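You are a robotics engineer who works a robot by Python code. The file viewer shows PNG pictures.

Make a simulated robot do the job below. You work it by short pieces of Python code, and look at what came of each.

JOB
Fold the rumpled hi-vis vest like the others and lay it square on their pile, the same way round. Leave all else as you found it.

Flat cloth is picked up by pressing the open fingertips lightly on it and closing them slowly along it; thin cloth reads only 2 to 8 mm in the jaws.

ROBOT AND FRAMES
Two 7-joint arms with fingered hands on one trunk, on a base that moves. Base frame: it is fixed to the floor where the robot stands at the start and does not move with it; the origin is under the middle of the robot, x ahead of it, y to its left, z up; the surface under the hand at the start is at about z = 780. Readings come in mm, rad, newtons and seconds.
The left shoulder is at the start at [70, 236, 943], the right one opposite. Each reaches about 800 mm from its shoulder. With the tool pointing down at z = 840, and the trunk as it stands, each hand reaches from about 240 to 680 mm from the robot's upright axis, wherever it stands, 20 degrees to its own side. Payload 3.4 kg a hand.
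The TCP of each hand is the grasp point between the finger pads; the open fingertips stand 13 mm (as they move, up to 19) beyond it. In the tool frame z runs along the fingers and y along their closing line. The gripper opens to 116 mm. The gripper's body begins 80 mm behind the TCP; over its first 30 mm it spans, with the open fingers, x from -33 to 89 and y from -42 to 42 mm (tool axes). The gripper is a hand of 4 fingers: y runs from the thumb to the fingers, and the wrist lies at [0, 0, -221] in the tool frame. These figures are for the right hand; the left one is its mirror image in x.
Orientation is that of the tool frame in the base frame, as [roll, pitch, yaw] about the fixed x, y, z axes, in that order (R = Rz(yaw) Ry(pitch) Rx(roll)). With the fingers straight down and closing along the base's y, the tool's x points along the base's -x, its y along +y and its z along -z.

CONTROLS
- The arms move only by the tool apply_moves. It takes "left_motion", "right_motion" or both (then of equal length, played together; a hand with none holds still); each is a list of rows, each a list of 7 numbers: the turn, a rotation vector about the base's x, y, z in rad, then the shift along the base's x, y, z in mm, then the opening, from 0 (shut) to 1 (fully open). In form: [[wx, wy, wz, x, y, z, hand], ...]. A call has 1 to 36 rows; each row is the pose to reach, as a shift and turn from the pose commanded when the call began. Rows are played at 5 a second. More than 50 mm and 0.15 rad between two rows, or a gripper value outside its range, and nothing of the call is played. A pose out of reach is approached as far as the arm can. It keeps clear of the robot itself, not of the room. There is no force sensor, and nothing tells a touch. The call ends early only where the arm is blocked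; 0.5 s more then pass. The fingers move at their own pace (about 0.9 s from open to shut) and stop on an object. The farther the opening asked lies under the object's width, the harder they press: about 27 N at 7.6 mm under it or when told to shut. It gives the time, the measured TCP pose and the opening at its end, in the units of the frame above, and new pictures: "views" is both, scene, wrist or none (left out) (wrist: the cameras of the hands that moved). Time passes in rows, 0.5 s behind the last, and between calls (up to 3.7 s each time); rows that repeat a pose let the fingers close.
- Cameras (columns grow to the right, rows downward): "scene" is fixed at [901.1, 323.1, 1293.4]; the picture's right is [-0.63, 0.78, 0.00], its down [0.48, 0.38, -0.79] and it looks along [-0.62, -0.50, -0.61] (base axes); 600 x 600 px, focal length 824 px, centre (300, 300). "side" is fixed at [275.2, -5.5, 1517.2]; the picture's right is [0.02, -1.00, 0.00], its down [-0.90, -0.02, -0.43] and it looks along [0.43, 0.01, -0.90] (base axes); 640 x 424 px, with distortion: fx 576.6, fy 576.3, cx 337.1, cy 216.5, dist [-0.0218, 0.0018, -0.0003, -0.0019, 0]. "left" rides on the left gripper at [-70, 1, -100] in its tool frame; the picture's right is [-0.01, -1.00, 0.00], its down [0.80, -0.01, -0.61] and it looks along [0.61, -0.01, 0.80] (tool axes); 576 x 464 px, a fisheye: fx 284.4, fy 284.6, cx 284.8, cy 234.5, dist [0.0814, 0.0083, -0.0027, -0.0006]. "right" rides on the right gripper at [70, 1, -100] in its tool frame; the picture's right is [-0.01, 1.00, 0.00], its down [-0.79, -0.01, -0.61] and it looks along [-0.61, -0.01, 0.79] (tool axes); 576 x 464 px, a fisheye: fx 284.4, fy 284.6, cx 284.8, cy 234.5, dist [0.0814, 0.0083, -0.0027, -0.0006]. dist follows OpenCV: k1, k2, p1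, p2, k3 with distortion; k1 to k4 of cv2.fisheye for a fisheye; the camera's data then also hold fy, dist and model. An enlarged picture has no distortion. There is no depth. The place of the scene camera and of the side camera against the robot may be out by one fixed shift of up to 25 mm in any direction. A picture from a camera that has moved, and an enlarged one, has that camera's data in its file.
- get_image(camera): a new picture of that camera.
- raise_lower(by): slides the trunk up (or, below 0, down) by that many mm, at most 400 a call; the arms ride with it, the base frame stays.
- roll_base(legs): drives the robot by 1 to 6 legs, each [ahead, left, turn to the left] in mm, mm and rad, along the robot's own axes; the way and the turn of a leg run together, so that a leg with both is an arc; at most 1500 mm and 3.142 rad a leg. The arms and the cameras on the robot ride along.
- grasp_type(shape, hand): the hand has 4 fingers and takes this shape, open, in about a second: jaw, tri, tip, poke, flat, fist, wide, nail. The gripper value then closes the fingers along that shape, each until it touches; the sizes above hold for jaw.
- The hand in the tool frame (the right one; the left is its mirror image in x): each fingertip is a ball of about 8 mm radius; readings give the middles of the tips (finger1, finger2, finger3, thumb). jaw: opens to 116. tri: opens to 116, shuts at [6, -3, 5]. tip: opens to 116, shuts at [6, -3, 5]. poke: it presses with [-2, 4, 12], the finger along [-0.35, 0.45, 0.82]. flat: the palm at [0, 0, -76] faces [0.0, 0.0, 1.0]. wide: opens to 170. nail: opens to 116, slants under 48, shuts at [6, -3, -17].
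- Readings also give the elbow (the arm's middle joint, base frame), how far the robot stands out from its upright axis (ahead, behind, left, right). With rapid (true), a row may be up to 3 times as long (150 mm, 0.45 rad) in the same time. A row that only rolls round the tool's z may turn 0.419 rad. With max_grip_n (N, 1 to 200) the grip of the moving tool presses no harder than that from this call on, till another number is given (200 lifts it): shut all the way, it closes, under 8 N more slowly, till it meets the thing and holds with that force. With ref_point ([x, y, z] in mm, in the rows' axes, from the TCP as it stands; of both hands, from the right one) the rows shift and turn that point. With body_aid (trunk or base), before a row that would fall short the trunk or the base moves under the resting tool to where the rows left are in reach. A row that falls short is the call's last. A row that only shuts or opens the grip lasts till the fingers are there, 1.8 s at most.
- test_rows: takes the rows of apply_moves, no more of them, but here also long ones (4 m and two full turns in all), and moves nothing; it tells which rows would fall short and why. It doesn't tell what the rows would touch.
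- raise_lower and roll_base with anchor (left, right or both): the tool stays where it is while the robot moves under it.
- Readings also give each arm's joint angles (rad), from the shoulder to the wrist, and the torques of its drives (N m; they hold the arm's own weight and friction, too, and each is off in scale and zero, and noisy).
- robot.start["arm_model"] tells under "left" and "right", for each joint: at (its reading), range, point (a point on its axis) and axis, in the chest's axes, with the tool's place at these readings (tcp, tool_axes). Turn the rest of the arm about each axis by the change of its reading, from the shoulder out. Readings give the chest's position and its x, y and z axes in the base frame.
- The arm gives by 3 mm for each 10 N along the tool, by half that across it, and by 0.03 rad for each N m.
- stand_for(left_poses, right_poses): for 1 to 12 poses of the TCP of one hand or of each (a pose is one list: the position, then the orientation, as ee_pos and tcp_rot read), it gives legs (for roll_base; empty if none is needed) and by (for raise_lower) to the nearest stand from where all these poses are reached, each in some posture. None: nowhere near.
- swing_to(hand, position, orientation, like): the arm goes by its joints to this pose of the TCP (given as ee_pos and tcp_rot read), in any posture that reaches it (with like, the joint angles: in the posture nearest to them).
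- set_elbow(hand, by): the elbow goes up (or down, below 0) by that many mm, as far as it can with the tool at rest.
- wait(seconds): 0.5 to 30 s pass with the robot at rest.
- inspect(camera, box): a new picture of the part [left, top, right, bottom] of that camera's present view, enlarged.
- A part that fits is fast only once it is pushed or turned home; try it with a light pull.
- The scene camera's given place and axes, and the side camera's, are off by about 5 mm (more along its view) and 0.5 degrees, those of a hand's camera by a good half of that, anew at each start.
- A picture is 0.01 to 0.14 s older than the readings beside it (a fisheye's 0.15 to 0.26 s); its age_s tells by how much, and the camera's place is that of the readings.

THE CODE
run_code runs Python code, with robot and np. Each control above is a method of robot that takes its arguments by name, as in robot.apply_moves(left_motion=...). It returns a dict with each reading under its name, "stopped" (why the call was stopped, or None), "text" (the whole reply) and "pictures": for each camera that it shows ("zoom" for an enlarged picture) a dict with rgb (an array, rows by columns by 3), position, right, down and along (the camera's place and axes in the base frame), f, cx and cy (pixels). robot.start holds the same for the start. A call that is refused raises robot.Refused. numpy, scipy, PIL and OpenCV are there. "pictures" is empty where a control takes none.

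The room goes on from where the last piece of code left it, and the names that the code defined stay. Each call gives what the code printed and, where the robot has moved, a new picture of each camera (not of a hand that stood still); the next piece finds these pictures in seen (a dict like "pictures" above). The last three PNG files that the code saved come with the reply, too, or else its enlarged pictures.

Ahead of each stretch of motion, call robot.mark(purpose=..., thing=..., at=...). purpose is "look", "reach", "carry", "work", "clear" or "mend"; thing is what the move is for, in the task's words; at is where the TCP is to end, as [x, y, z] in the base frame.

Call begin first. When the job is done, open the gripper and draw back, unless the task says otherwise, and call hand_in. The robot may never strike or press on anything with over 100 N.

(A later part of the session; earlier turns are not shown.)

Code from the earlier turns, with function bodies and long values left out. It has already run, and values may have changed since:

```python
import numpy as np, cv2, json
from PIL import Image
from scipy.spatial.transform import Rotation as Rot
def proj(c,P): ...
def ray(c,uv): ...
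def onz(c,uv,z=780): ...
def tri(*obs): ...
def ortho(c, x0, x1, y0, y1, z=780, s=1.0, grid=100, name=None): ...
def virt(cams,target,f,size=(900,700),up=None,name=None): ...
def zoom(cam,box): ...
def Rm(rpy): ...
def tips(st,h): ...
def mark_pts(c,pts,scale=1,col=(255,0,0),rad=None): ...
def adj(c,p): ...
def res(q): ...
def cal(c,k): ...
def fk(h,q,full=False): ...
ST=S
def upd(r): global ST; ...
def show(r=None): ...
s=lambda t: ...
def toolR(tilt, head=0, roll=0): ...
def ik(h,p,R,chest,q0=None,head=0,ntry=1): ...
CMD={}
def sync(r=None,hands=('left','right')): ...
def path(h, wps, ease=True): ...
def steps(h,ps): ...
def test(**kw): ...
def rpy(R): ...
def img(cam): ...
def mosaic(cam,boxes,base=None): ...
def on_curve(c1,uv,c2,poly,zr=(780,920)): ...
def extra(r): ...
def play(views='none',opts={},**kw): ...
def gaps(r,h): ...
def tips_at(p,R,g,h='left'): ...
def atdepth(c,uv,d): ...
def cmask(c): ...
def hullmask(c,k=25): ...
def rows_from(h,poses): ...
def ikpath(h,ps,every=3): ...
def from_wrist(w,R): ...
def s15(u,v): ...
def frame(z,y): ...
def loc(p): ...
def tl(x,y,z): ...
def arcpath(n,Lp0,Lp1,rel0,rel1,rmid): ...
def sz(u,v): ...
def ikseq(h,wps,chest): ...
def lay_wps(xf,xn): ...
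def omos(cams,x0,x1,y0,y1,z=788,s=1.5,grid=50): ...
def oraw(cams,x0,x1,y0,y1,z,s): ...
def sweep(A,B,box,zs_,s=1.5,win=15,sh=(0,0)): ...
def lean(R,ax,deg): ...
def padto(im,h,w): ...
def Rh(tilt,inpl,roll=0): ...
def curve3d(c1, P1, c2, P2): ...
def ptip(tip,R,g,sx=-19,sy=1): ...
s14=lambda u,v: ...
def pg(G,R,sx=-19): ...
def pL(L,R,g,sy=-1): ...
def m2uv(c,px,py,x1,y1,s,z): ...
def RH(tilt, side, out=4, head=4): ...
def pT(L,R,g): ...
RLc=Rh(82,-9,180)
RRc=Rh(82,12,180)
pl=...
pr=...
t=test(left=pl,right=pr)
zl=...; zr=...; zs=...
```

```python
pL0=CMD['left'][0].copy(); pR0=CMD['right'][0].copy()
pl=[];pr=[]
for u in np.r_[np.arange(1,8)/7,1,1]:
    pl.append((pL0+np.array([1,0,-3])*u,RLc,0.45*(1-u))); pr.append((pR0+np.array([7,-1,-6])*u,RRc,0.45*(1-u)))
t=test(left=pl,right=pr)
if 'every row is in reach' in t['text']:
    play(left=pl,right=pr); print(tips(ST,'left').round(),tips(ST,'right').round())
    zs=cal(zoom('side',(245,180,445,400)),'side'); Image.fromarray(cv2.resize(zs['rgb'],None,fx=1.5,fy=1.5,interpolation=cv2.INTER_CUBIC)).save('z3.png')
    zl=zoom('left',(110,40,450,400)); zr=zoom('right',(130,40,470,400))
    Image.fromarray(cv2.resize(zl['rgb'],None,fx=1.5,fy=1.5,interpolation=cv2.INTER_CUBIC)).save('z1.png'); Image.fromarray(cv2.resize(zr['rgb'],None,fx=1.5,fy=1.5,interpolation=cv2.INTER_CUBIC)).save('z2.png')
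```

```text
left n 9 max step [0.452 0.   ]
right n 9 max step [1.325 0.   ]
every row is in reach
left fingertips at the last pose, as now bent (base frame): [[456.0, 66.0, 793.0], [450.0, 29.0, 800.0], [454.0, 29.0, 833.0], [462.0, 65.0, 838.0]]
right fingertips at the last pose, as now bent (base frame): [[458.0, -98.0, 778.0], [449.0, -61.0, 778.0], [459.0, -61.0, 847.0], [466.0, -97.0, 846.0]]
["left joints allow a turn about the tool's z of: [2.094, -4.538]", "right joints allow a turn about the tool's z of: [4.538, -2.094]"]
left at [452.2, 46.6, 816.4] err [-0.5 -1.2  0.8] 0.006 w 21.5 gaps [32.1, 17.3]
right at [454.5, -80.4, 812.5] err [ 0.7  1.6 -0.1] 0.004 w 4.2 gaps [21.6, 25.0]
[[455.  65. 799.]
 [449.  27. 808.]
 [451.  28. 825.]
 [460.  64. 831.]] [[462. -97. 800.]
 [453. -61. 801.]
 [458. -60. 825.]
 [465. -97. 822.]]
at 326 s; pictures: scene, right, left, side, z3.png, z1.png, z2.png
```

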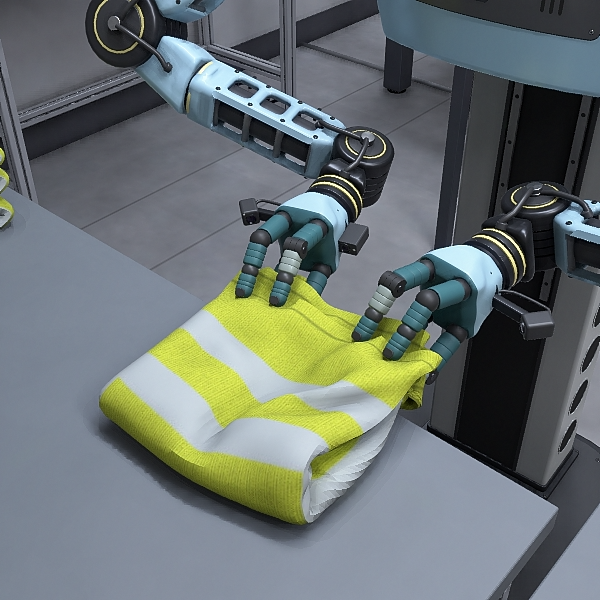

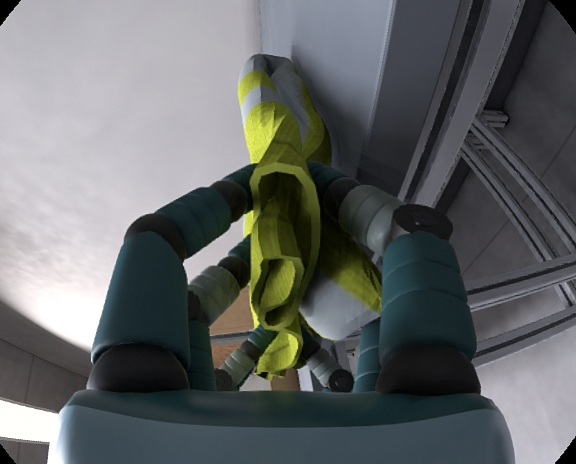

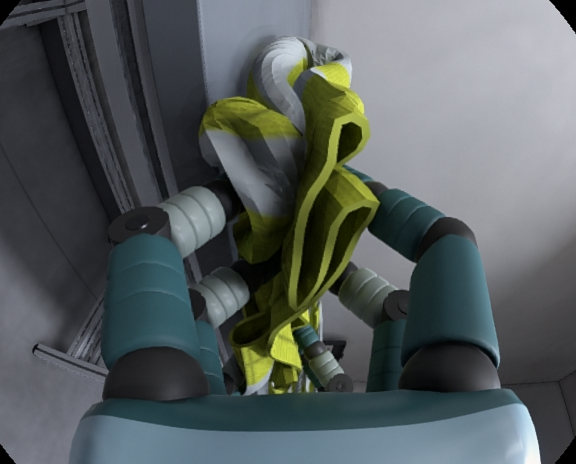

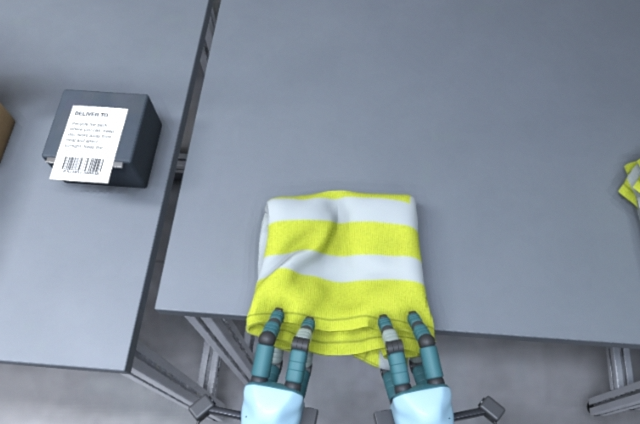

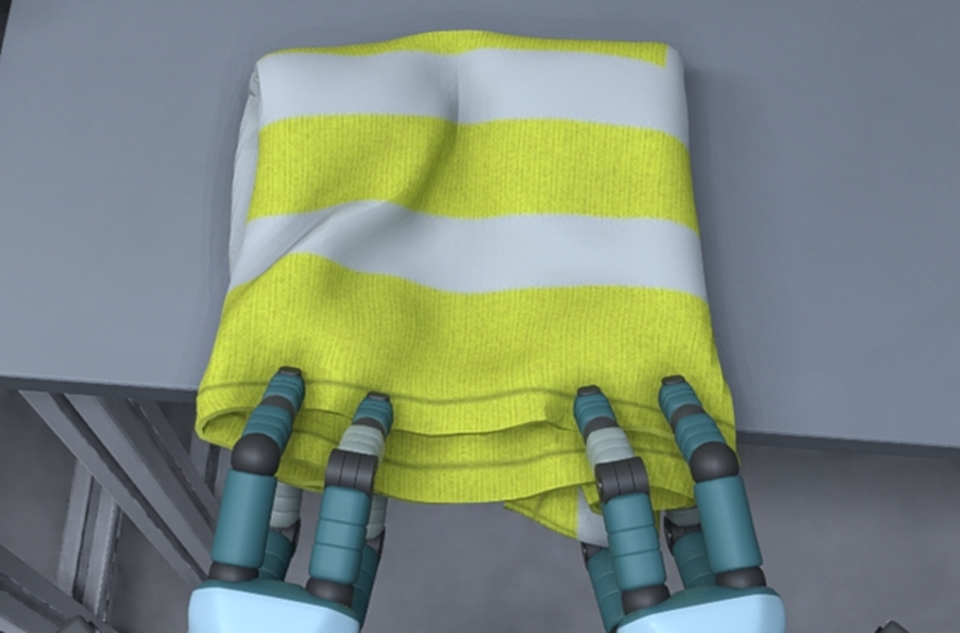

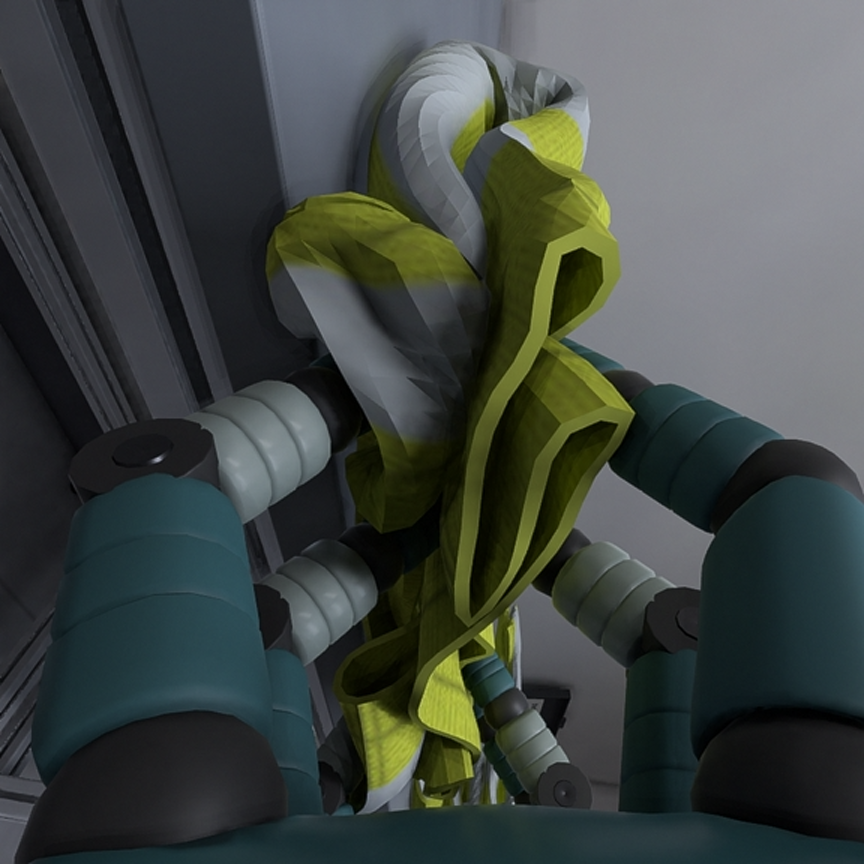

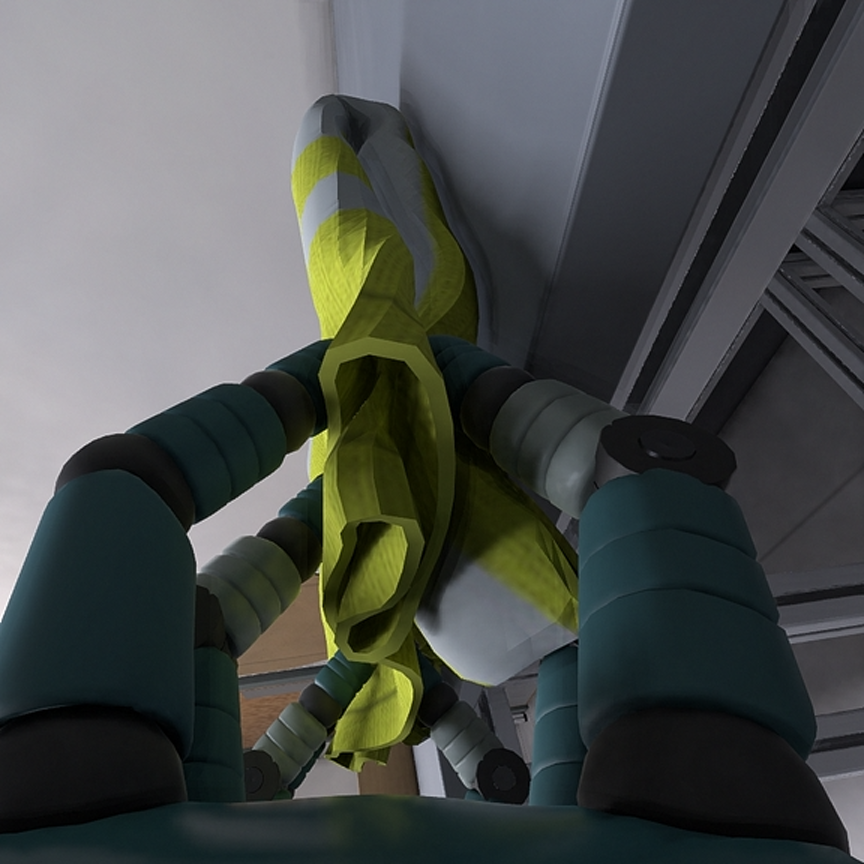

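```python
robot.mark(purpose='carry',thing='folded vest, to the pile',at=[635,-457,895])
upd(robot.raise_lower(by=100)); sync()
pl=path('left',[(7,[492,47,955],Rh(34,-8,180),0)]); pr=path('right',[(7,[492,-81,955],Rh(34,10,180),0)])
t=test(left=pl,right=pr); ikpath('left',pl,3); ikpath('right',pr,3)
if 'every row is in reach' in t['text']:
    play(left=pl,right=pr)
    upd(robot.raise_lower(by=155)); sync(); show()
    zc=cal(zoom('scene',(100,0,500,400)),'scene'); Image.fromarray(cv2.resize(zc['rgb'],None,fx=1.5,fy=1.5,interpolation=cv2.INTER_CUBIC)).save('z2.png')
```

```text
left n 7 max step [11.909  0.12 ]
right n 7 max step [12.296  0.119]
every row is in reach
left fingertips at the last pose, as now bent (base frame): [[483.0, 66.0, 942.0], [485.0, 28.0, 951.0], [500.0, 28.0, 961.0], [509.0, 66.0, 960.0]]
right fingertips at the last pose, as now bent (base frame): [[488.0, -98.0, 943.0], [483.0, -61.0, 948.0], [504.0, -61.0, 961.0], [505.0, -97.0, 955.0]]
  [454.  48. 919.] [ 0.65  0.7  -1.82  2.26 -0.83 -1.54 -1.42] 0.0 [ 275.  379. 1034.]
  [476.  47. 940.] [ 0.78  0.73 -1.56  2.41 -0.16 -1.54 -1.6 ] 0.0 [ 300.  384. 1061.]
  [492.  47. 955.] [ 0.88  0.68 -1.27  2.33  0.5  -1.59 -1.75] 0.0 [ 326.  374. 1080.]
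  [492.  47. 955.] [ 0.88  0.68 -1.27  2.33  0.5  -1.59 -1.75] 0.0 [ 326.  374. 1080.]
  [455. -81. 914.] [ 0.78  0.75 -1.94  2.28 -0.81 -1.5  -1.32] 0.0 [ 289. -416. 1057.]
  [477. -81. 938.] [ 0.94  0.81 -1.7   2.44 -0.12 -1.45 -1.49] 0.0 [ 310. -426. 1093.]
  [492. -81. 955.] [ 1.07  0.79 -1.44  2.36  0.59 -1.45 -1.65] 0.0 [ 332. -422. 1121.]
  [492. -81. 955.] [ 1.07  0.79 -1.44  2.36  0.59 -1.45 -1.65] 0.0 [ 332. -422. 1121.]
["left joints allow a turn about the tool's z of: [2.443, -3.84]", "right joints allow a turn about the tool's z of: [4.887, -2.269]"]
left at [492.3, 48.3, 956.2] err [0.3 1.3 1.2] 0.01 w 20.1 gaps [30.9, 18.4]
right at [491.1, -80.6, 955.5] err [-0.9  0.4  0.5] 0.009 w 5.2 gaps [21.4, 22.5]
left [ 492.9   46.9 1112.2] [-2.546 -0.114 -1.653] w 20.1 q [ 0.87  0.68 -1.26  2.34  0.5  -1.61 -1.75] elb [ 328.  375. 1228.]
right [ 490.4  -81.1 1110.3] [-2.533  0.142 -1.468] w 5.2 q [ 1.08  0.78 -1.44  2.38  0.57 -1.46 -1.65] elb [ 332. -421. 1277.]
base [74.8, -9.6, -0.007] chest [77.1, -11.6, 1373.1] t 334.0
at 334 s; pictures: scene, right, left, side, z2.png
```

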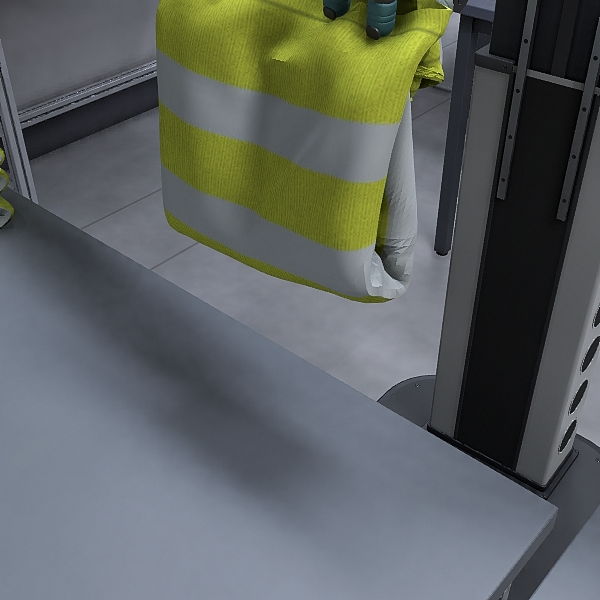

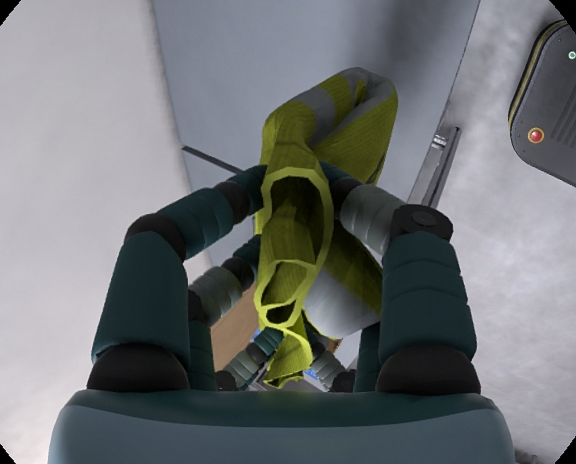

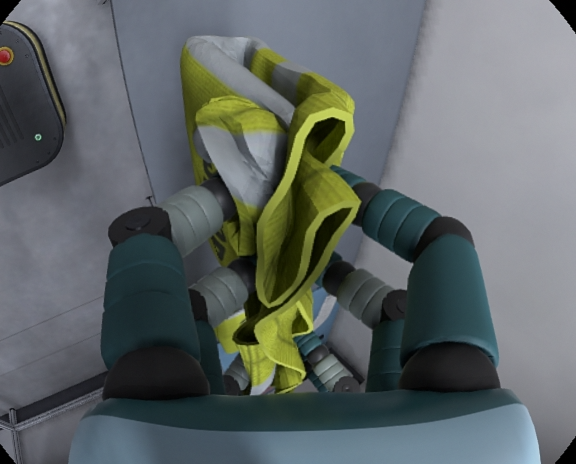

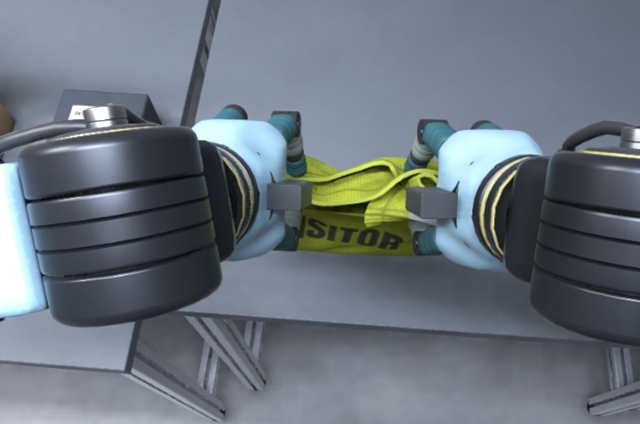

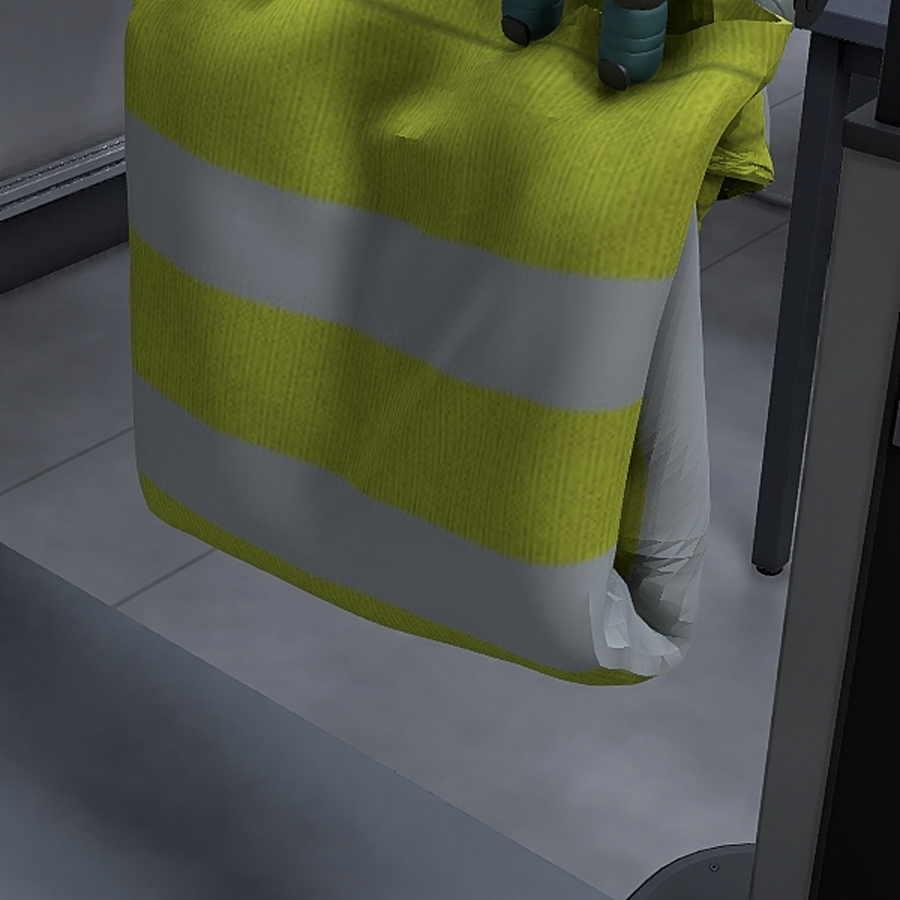

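```python
zl=zoom('left',(160,20,360,220)); zr=zoom('right',(230,45,430,245))
Image.fromarray(np.hstack([zl['rgb'],zr['rgb']])).save('z1.png')
cl=seen['left']; cr=seen['right']
print('L bottom',tri((zc,s15(650,675)),(cl,(212,37))),'L near',tri((zc,s15(700,600)),(cl,(183,52))),'L far',tri((zc,s15(600,660)),(cl,(250,40))))
print('R bottom',tri((zc,s15(150,510)),(cr,(350,69))),'R band',tri((zc,s15(135,378)),(cr,(325,82))))
for y in (90,40,-10,-60,-105):
    pass
print('bottom silhouette on x=520:')
for uv in [(155,515),(270,570),(400,628),(510,663),(600,686)]:
    d=ray(zc,s15(*uv)); print([ (zc['position']+d*(x-zc['position'][0])/d[0]).round() for x in (510,525)])
```

```text
L bottom (array([531.8, 100.1, 946.5]), array([1.2, 1.2])) L near (array([502.8,  95.7, 956.7]), array([3.2, 3.2])) L far (array([555.8,  97. , 965.2]), array([2., 2.]))
R bottom (array([545. , -97.3, 931.7]), array([0.5, 0.5])) R band (array([543.7, -97.8, 982.6]), array([1., 1.]))
bottom silhouette on x=520:
[array([ 510., -137.,  897.]), array([ 525., -119.,  911.])]
[array([510., -76., 897.]), array([525., -61., 911.])]
[array([510., -14., 899.]), array([525.,  -1., 913.])]
[array([510.,  34., 906.]), array([525.,  45., 920.])]
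[array([510.,  70., 914.]), array([525.,  80., 928.])]
at 335 s; pictures: z1.png
```

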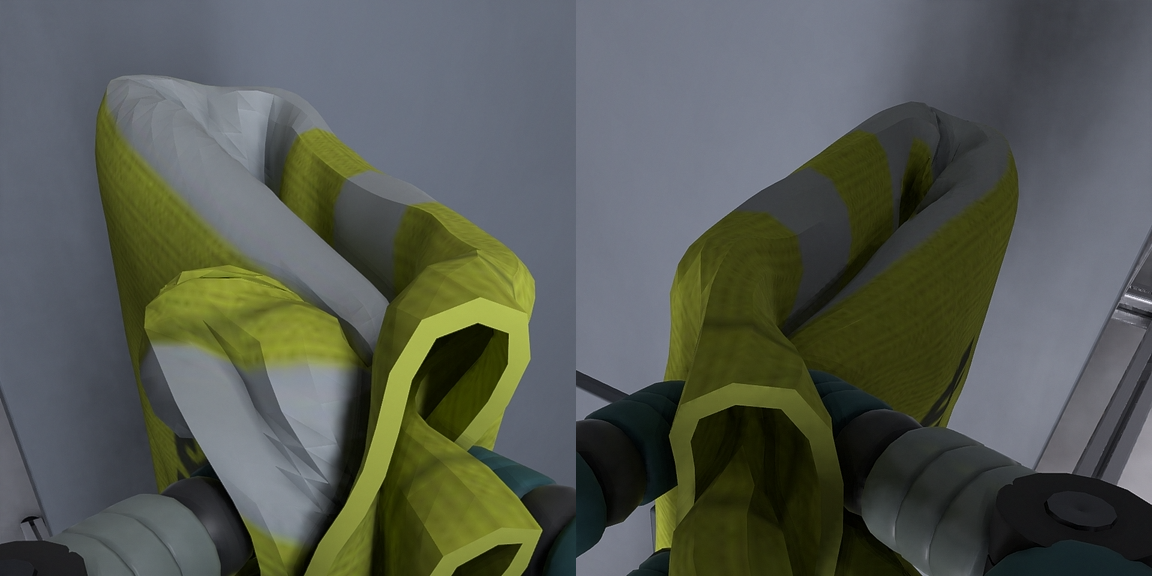

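```python
r=robot.roll_base(legs=[[34,-492,-0.037]]); upd(r); print(r['stopped']); show(); sync()
zl=zoom('left',(90,0,400,240)); zr=zoom('right',(190,0,500,240))
Image.fromarray(cv2.resize(zl['rgb'],None,fx=1.5,fy=1.5,interpolation=cv2.INTER_CUBIC)).save('z1.png'); Image.fromarray(cv2.resize(zr['rgb'],None,fx=1.5,fy=1.5,interpolation=cv2.INTER_CUBIC)).save('z2.png')
```

```text
None
left [ 514.1 -464.6 1111.6] [-2.546 -0.115 -1.699] w 20.1 q [ 0.88  0.68 -1.26  2.35  0.5  -1.61 -1.75] elb [ 364. -128. 1232.]
right [ 507.8 -591.  1111.6] [-2.538  0.146 -1.521] w 5.2 q [ 1.08  0.78 -1.44  2.38  0.58 -1.46 -1.64] elb [ 333. -923. 1274.]
base [93.8, -502.3, -0.052] chest [96.3, -503.0, 1373.1] t 338.3
at 339 s; pictures: scene, right, left, side, z1.png, z2.png
```

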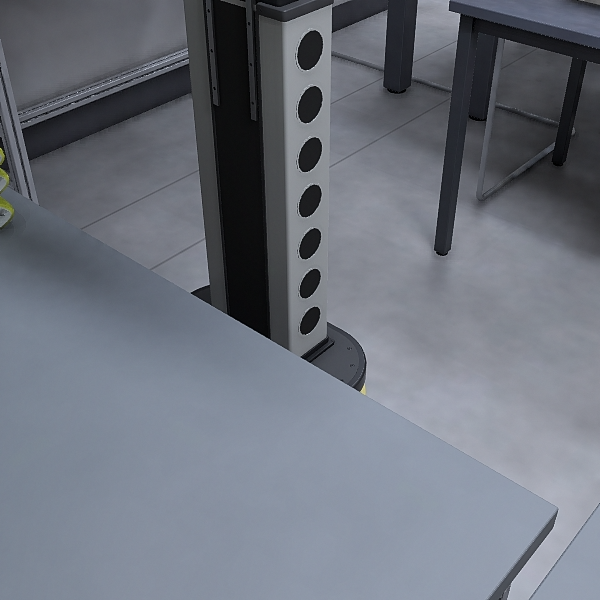

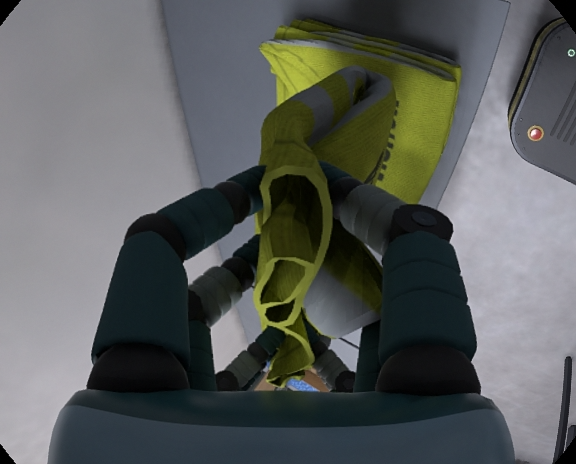

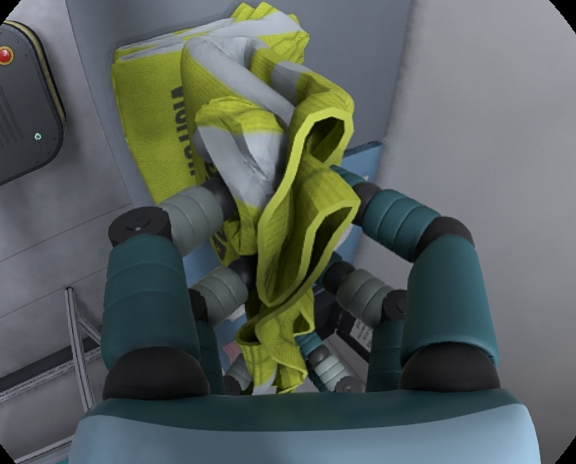

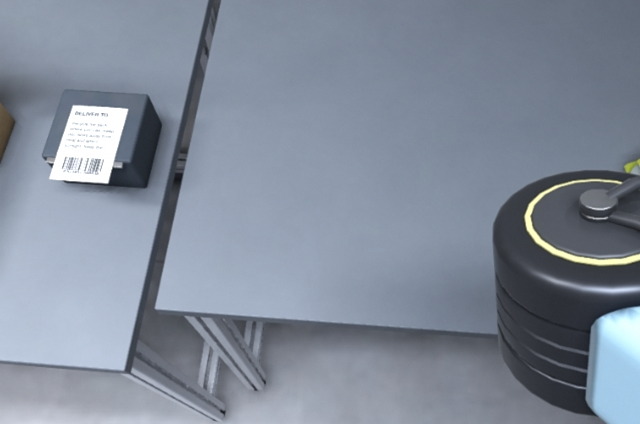

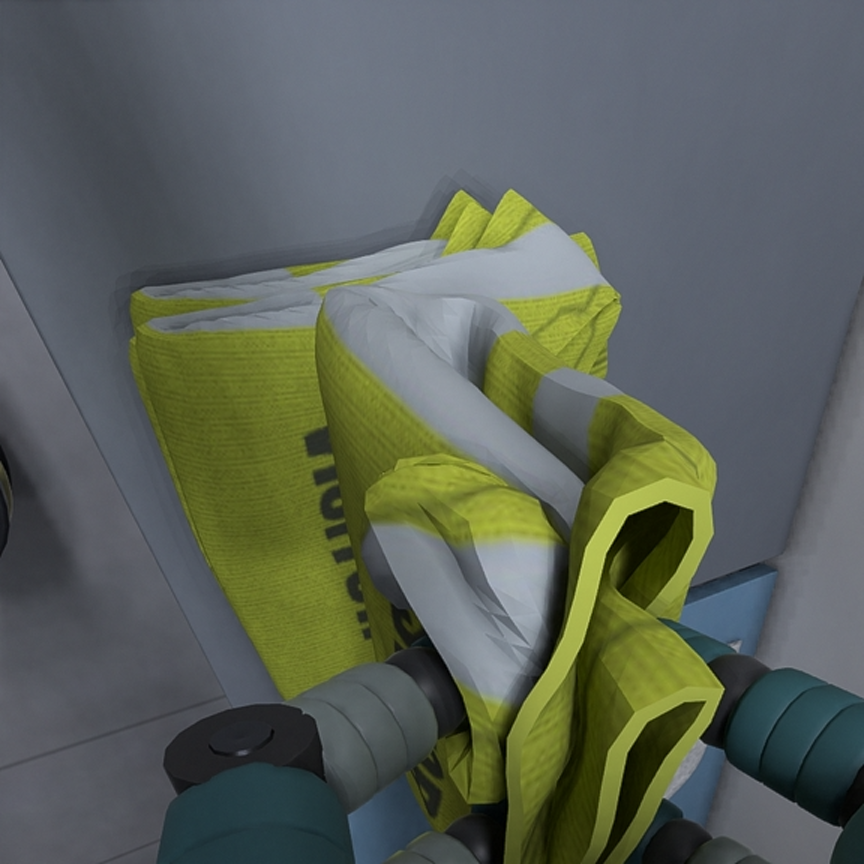

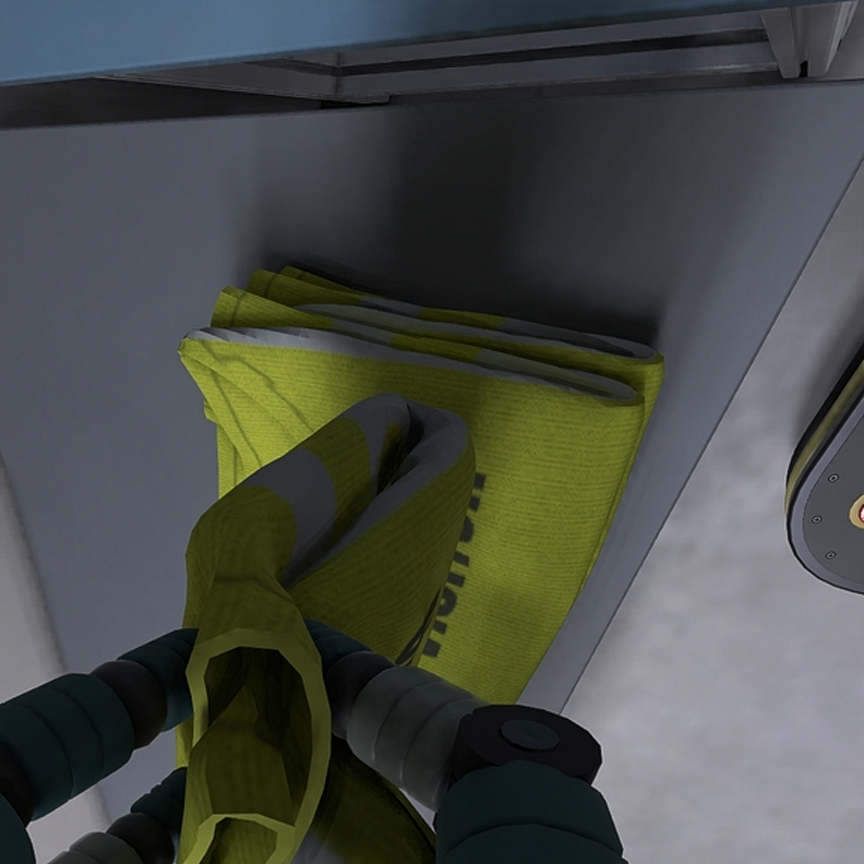

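```python
print('V foot',tri((zl,s15(305,434)),(zr,s15(437,655))),'R foot',tri((zl,s15(366,640)),(zr,s15(485,474))))
cl=img('left')[0]; cr=img('right')[0]
Image.fromarray(np.hstack([omos([cl,zl],420,760,-700,-360,z=866,s=2.2,grid=20),omos([cr,zr],420,760,-700,-360,z=866,s=2.2,grid=20)])).save('map.png')
print('table edge L cam',[onz(zl,s15(*p),780).round() for p in [(2,258),(120,490),(222,692)]],'R cam',[onz(zr,s15(*p),780).round() for p in [(860,158),(700,440),(565,705)]],'right end',[onz(zr,s15(*p),780).round() for p in [(800,85),(400,106),(20,128)]])
print('pile bottom corners',onz(zl,s15(131,300),795).round(),onz(zr,s15(663,360),795).round(),onz(zr,s15(285,265),783).round())
print(cl['position'],cr['position'])
```

```text
V foot (array([ 526.6, -465.7,  876.8]), array([0.4, 0.4])) R foot (array([ 522.9, -572.1,  883. ]), array([0.4, 0.4]))
table edge L cam [array([ 448., -405.,  780.]), array([ 443., -500.,  780.]), array([ 435., -638.,  780.])] R cam [array([ 437., -668.,  780.]), array([ 445., -569.,  780.]), array([ 448., -390.,  780.])] right end [array([ 467., -688.,  780.]), array([ 629., -696.,  780.]), array([ 906., -707.,  780.])]
pile bottom corners [ 487. -422.  795.] [ 475. -604.  795.] [ 693. -637.  783.]
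[ 467.5 -379.6 1184.3] [ 457.  -672.1 1181.5]
at 340 s; pictures: map.png
```

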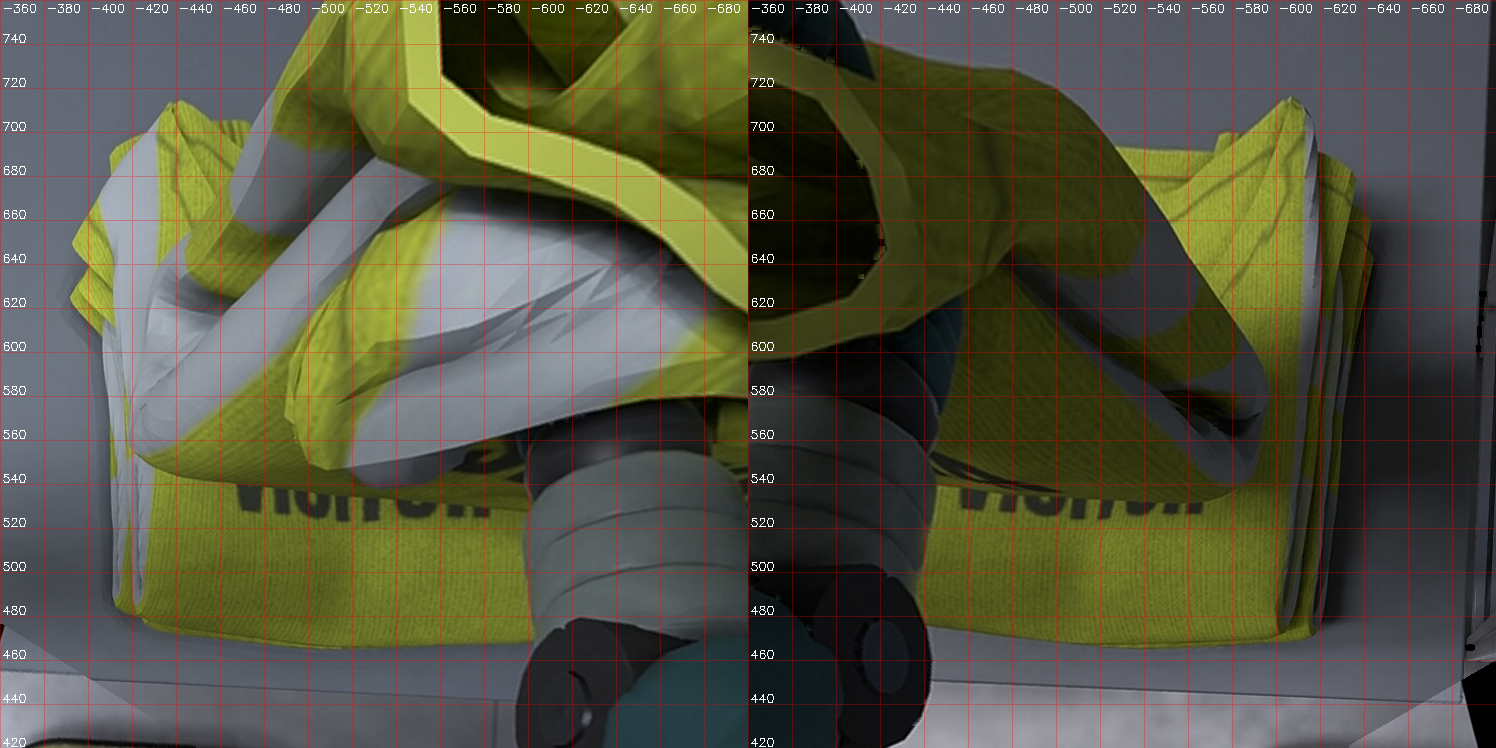

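```python
def RP(tilt,inpl,yaw): return Rot.from_euler('z',yaw,degrees=True).as_matrix()@Rh(tilt,inpl,180)
def both(n,x,ym,z,tilt,dz,dx,yaw,il=-11,ir=7,half=64,g=0):
    return (n,[x+dx/2,ym+half,z+dz/2],RP(tilt,il,yaw),g),(n,[x-dx/2,ym-half,z-dz/2],RP(tilt,ir,yaw),g)
W=[both(8,440,-520,1111,12,-8,5,-2.3)]
pl=path('left',[w[0] for w in W]); pr=path('right',[w[1] for w in W])
t=test(left=pl,right=pr); ikpath('left',pl,4); ikpath('right',pr,4)
ch=np.array(ST['chest position'])-[0,0,73]
W2=[both(3,490,-522,1040,5,-8,4,-2),both(3,545,-524,1020,0,-6,2,-1.5),both(4,590,-527,975,-5,-3,0,-1,-10,8),both(4,612,-529,928,-9,0,-3,0,-9,9)]
for k,h in enumerate(('left','right')):
    q=None
    for w in W2+[both(2,625,-529,905,-10,0,-3,0,-9,9),both(2,680,-529,905,0,0,-3,0,-9,9)]:
        q,e,el=ik(h,w[k][1],w[k][2],ch,q,head=-0.052); print(h,np.round(w[k][1]),q.round(2),round(e,1),el.round())
```

```text
left n 8 max step [13.267  0.048]
right n 8 max step [12.985  0.049]
every row is in reach
left fingertips at the last pose, as now bent (base frame): [[427.0, -436.0, 1095.0], [432.0, -473.0, 1105.0], [449.0, -474.0, 1111.0], [456.0, -437.0, 1105.0]]
right fingertips at the last pose, as now bent (base frame): [[426.0, -601.0, 1104.0], [426.0, -563.0, 1108.0], [448.0, -565.0, 1115.0], [446.0, -601.0, 1111.0]]
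  [ 511. -464. 1111.] [ 0.9   0.61 -1.25  2.28  0.58 -1.6  -1.8 ] 0.0 [ 356. -132. 1231.]
  [ 465. -459. 1108.] [ 0.86  0.63 -1.18  2.34  0.78 -1.67 -1.77] 0.0 [ 351. -127. 1229.]
  [ 442. -456. 1107.] [ 0.85  0.63 -1.13  2.33  0.94 -1.7  -1.76] 0.0 [ 348. -126. 1227.]
  [ 505. -591. 1112.] [ 1.07  0.84 -1.41  2.39  0.65 -1.47 -1.63] 0.0 [ 345. -924. 1281.]
  [ 460. -586. 1114.] [ 1.09  0.8  -1.36  2.42  0.89 -1.59 -1.59] 0.0 [ 353. -915. 1282.]
  [ 438. -584. 1115.] [ 1.1   0.76 -1.31  2.39  1.07 -1.64 -1.58] 0.0 [ 359. -908. 1281.]
left [ 492. -458. 1036.] [ 0.88  0.62 -1.03  2.11  1.1  -1.71 -1.88] 0.0 [ 375. -142. 1161.]
left [ 546. -460. 1017.] [ 0.93  0.52 -1.02  1.8   1.16 -1.68 -2.05] 0.0 [ 390. -166. 1164.]
left [ 590. -463.  974.] [ 0.97  0.39 -1.06  1.43  1.16 -1.63 -2.23] 0.0 [ 404. -202. 1163.]
left [ 610. -465.  928.] [ 0.98  0.26 -1.09  1.12  1.16 -1.57 -2.36] 0.0 [ 410. -236. 1161.]
left [ 624. -465.  905.] [ 1.    0.18 -1.1   0.92  1.15 -1.52 -2.46] 0.0 [ 414. -258. 1164.]
left [ 678. -465.  905.] [ 1.06  0.12 -1.12  0.77  1.08 -1.36 -2.55] 0.0 [ 421. -276. 1177.]
right [ 488. -586. 1044.] [ 1.13  0.63 -1.25  2.07  1.23 -1.64 -1.82] 0.0 [ 362. -893. 1208.]
right [ 544. -588. 1023.] [ 1.14  0.52 -1.25  1.74  1.28 -1.62 -2.03] 0.0 [ 377. -868. 1206.]
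right [ 590. -591.  976.] [ 1.13  0.39 -1.27  1.36  1.31 -1.55 -2.27] 0.0 [ 389. -833. 1196.]
right [ 614. -593.  928.] [ 1.11  0.24 -1.28  1.01  1.33 -1.5  -2.48] 0.0 [ 396. -794. 1187.]
right [ 626. -593.  905.] [ 1.11  0.13 -1.29  0.77  1.33 -1.46 -2.6 ] 0.0 [ 400. -764. 1187.]
right [ 682. -593.  905.] [ 1.16  0.03 -1.29  0.55  1.28 -1.29 -2.72] 0.0 [ 406. -735. 1199.]
at 340 s; pictures: scene, side
```

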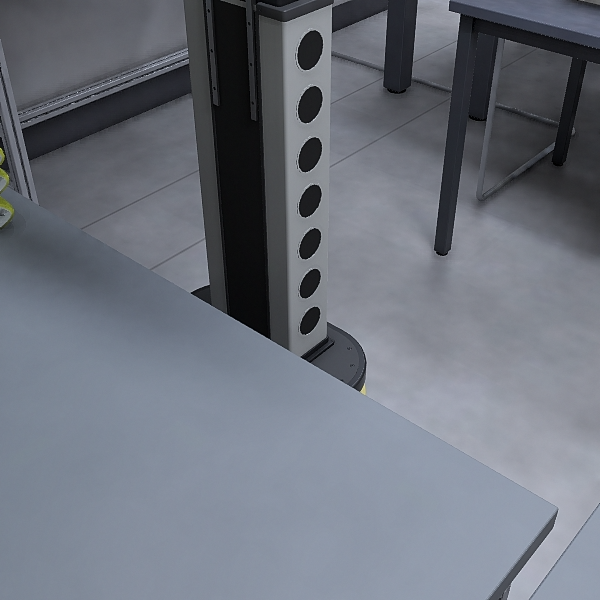

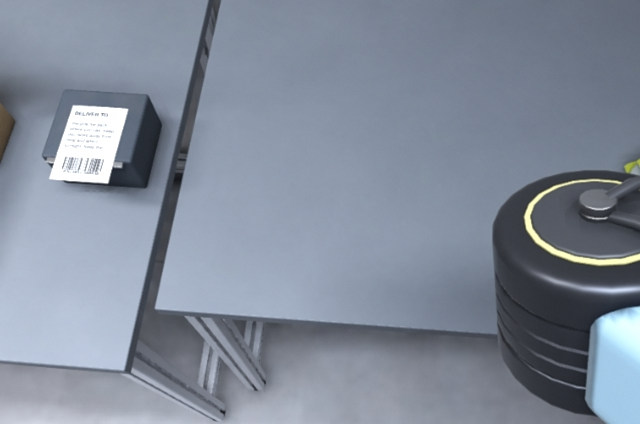

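```python
play(left=pl,right=pr)
upd(robot.raise_lower(by=-62)); sync(); show()
zl=zoom('left',(170,0,420,200)); zr=zoom('right',(170,0,420,200))
Image.fromarray(cv2.resize(zl['rgb'],None,fx=1.5,fy=1.5,interpolation=cv2.INTER_CUBIC)).save('z1.png'); Image.fromarray(cv2.resize(zr['rgb'],None,fx=1.5,fy=1.5,interpolation=cv2.INTER_CUBIC)).save('z2.png')
cl=img('left')[0]; cr=img('right')[0]
Image.fromarray(np.hstack([omos([cl,zl],400,740,-700,-360,z=875,s=2.2,grid=20),omos([cr,zr],400,740,-700,-360,z=875,s=2.2,grid=20)])).save('map.png')
```

```text
["left joints allow a turn about the tool's z of: [1.396, -5.061]", "right joints allow a turn about the tool's z of: [4.887, -1.396]"]
left at [441.9, -455.6, 1109.1] err [-0.6  0.4  2.1] 0.001 w 19.6 gaps [29.7, 18.2]
right at [436.1, -582.7, 1114.5] err [-1.4  1.3 -0.5] 0.005 w 5.9 gaps [21.3, 22.2]
left [ 442.8 -454.9 1046.7] [-2.927 -0.186 -1.649] w 19.6 q [ 0.83  0.7  -1.1   2.39  0.94 -1.7  -1.72] elb [ 359. -120. 1164.]
right [ 437.6 -583.1 1054.6] [-2.927  0.123 -1.587] w 5.9 q [ 1.1   0.7  -1.32  2.37  1.06 -1.65 -1.61] elb [ 346. -906. 1216.]
base [93.9, -502.4, -0.052] chest [96.6, -501.8, 1310.2] t 343.6
at 344 s; pictures: scene, right, left, side, z1.png, z2.png, map.png
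```

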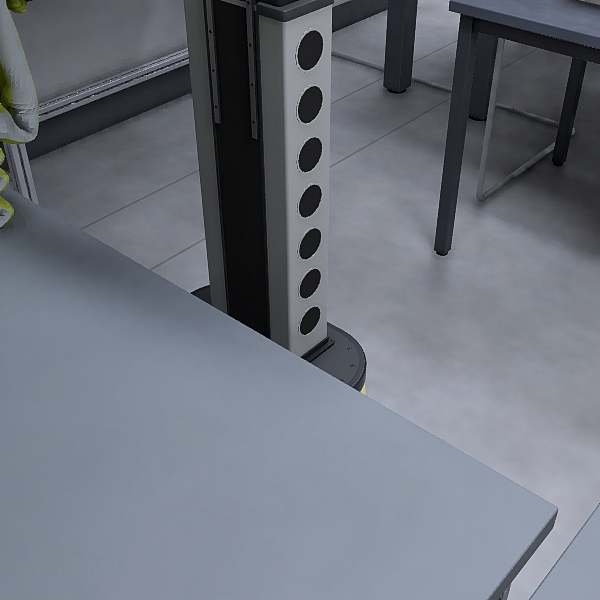

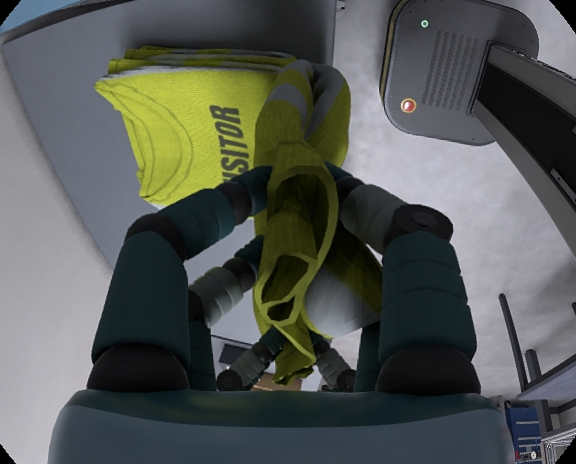

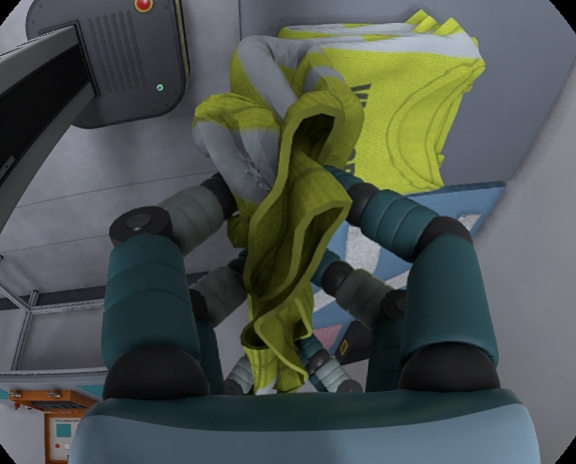

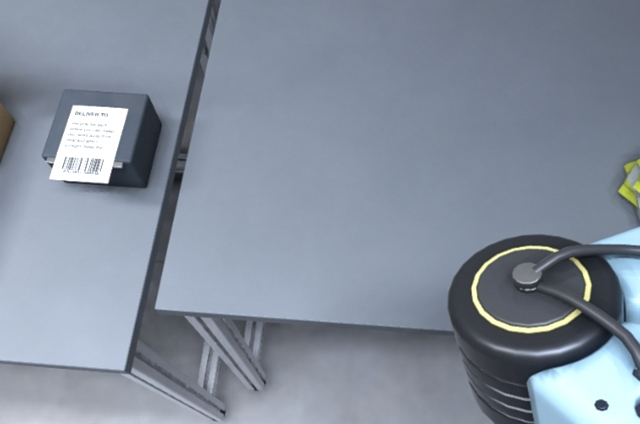

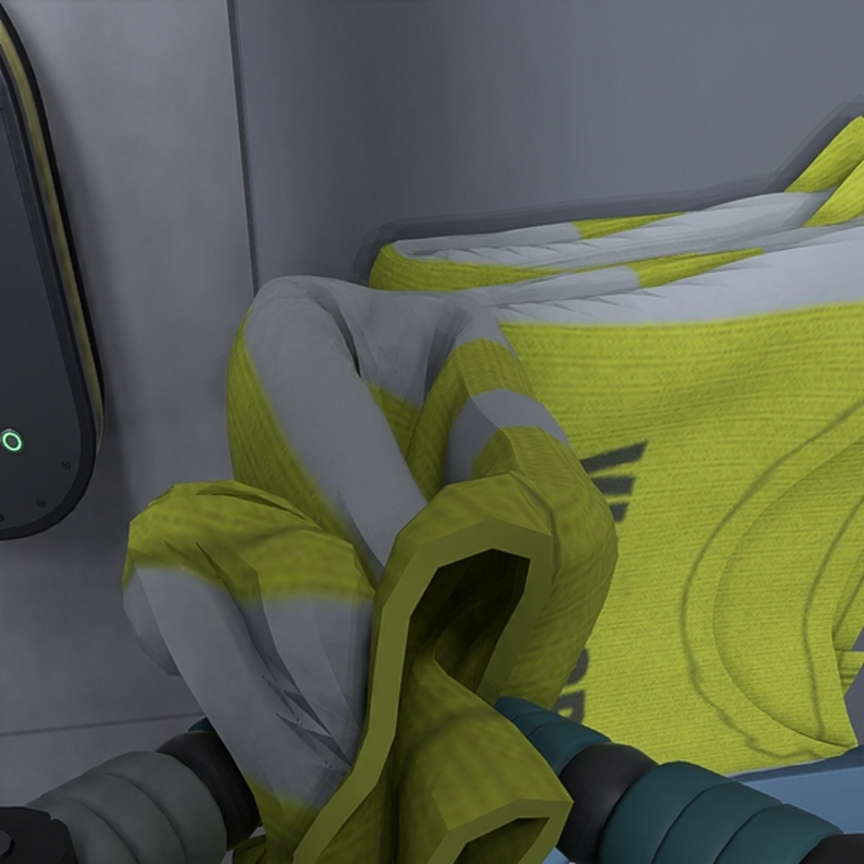

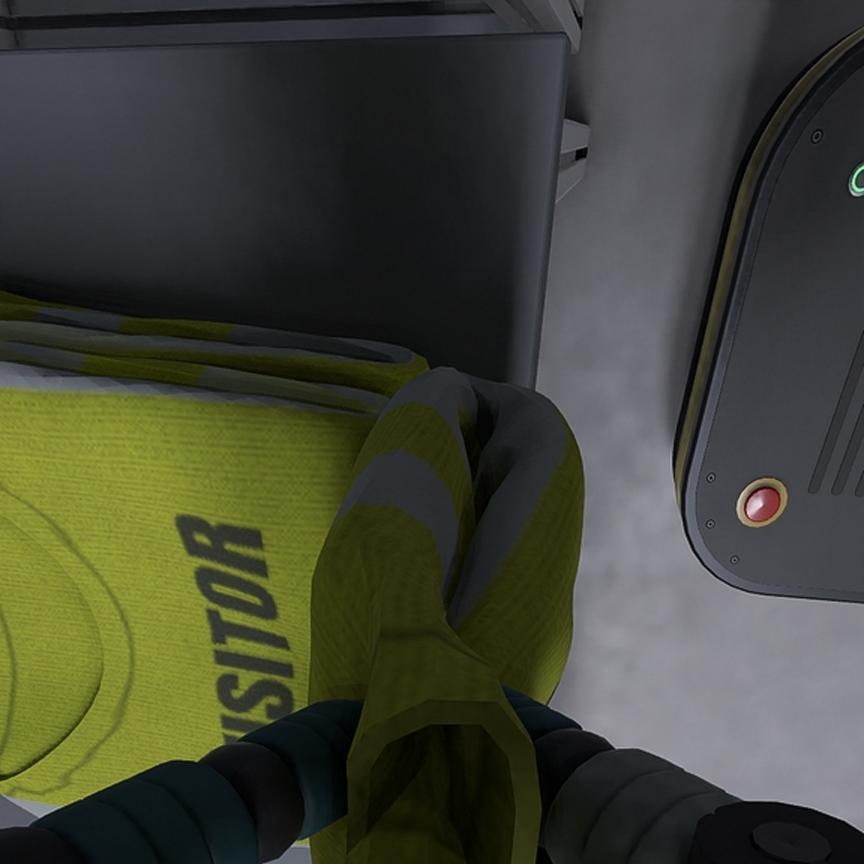

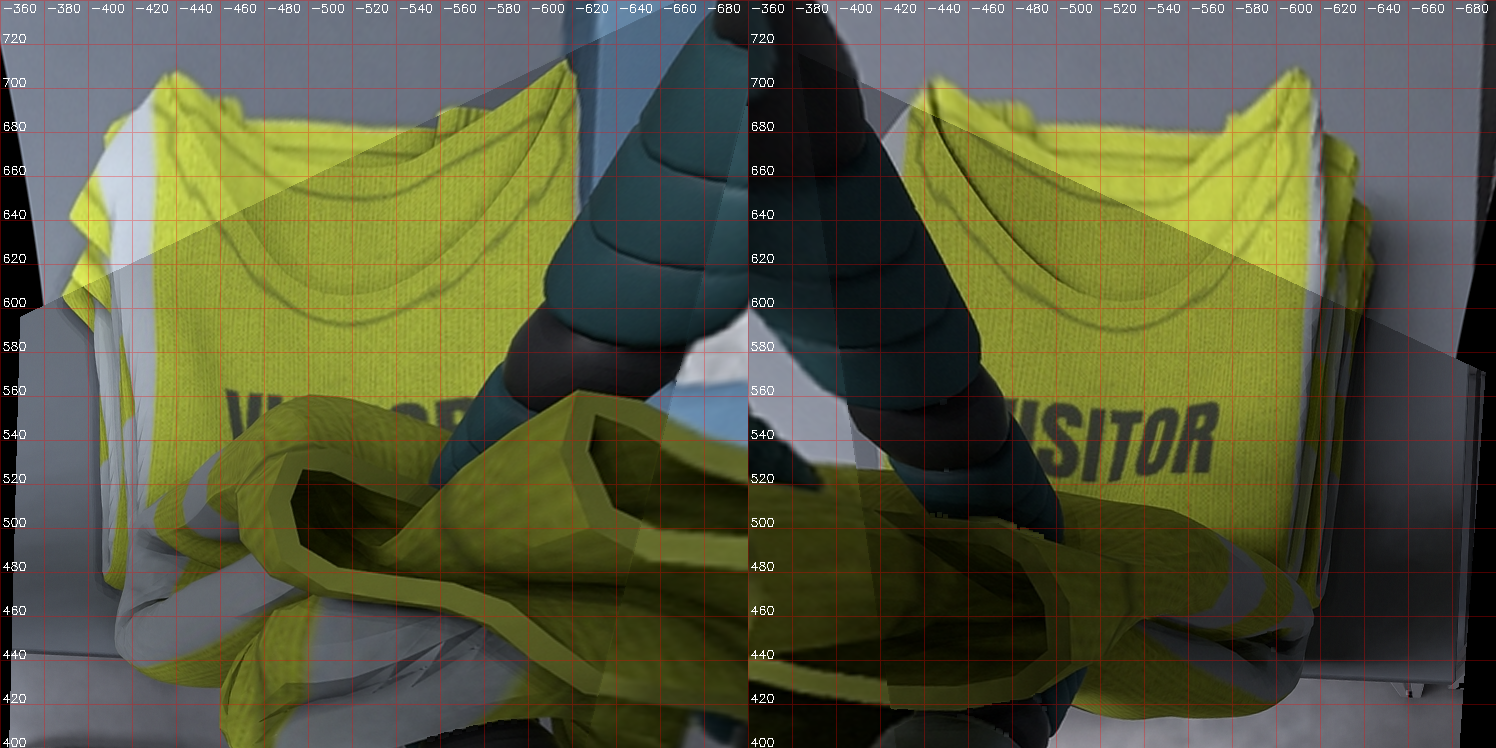

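```python
W=[both(2,448,-520,1039,10,-8,4,-2.3),both(3,490,-522,1033,5,-7,2,-2),both(4,545,-524,1010,0,-5,0,-1.5),both(4,586,-527,968,-5,-3,-2,-1,-10,8),both(4,606,-529,925,-9,0,-4,0,-9,9)]
pl=path('left',[w[0] for w in W]); pr=path('right',[w[1] for w in W])
t=test(left=pl,right=pr)
if 'every row is in reach' in t['text']:
    play(left=pl,right=pr)
    cl=img('left')[0]; cr=img('right')[0]
    zl=zoom('left',(0,20,300,320)); zr=zoom('right',(276,20,576,320))
    Image.fromarray(np.hstack([zl['rgb'],zr['rgb']])).save('z1.png')
    zc=cal(zoom('scene',(0,60,120,240)),'scene'); zs=cal(zoom('side',(540,120,640,300)),'side')
    Image.fromarray(np.hstack([zc['rgb'],np.pad(zs['rgb'],((0,600-zs['rgb'].shape[0]),(0,0),(0,0)))])).save('z2.png')
    Image.fromarray(np.hstack([omos([cl],400,740,-700,-360,z=890,s=2.2,grid=20),omos([cr],400,740,-700,-360,z=890,s=2.2,grid=20)])).save('map.png')
```

```text
left n 17 max step [15.588  0.029]
right n 17 max step [16.268  0.029]
every row is in reach
left fingertips at the last pose, as now bent (base frame): [[583.0, -447.0, 919.0], [593.0, -484.0, 926.0], [611.0, -484.0, 926.0], [614.0, -447.0, 918.0]]
right fingertips at the last pose, as now bent (base frame): [[592.0, -612.0, 917.0], [593.0, -574.0, 923.0], [616.0, -574.0, 921.0], [613.0, -611.0, 917.0]]
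["left joints allow a turn about the tool's z of: [0.698, -5.76]", "right joints allow a turn about the tool's z of: [5.585, -0.524]"]
left at [604.0, -465.0, 925.2] err [0.  0.  0.2] 0.007 w 18.7 gaps [29.3, 16.9]
right at [607.5, -593.3, 924.7] err [-0.5 -0.3 -0.3] 0.008 w 5.6 gaps [19.3, 24.0]
at 348 s; pictures: scene, right, left, side, z1.png, z2.png, map.png
```

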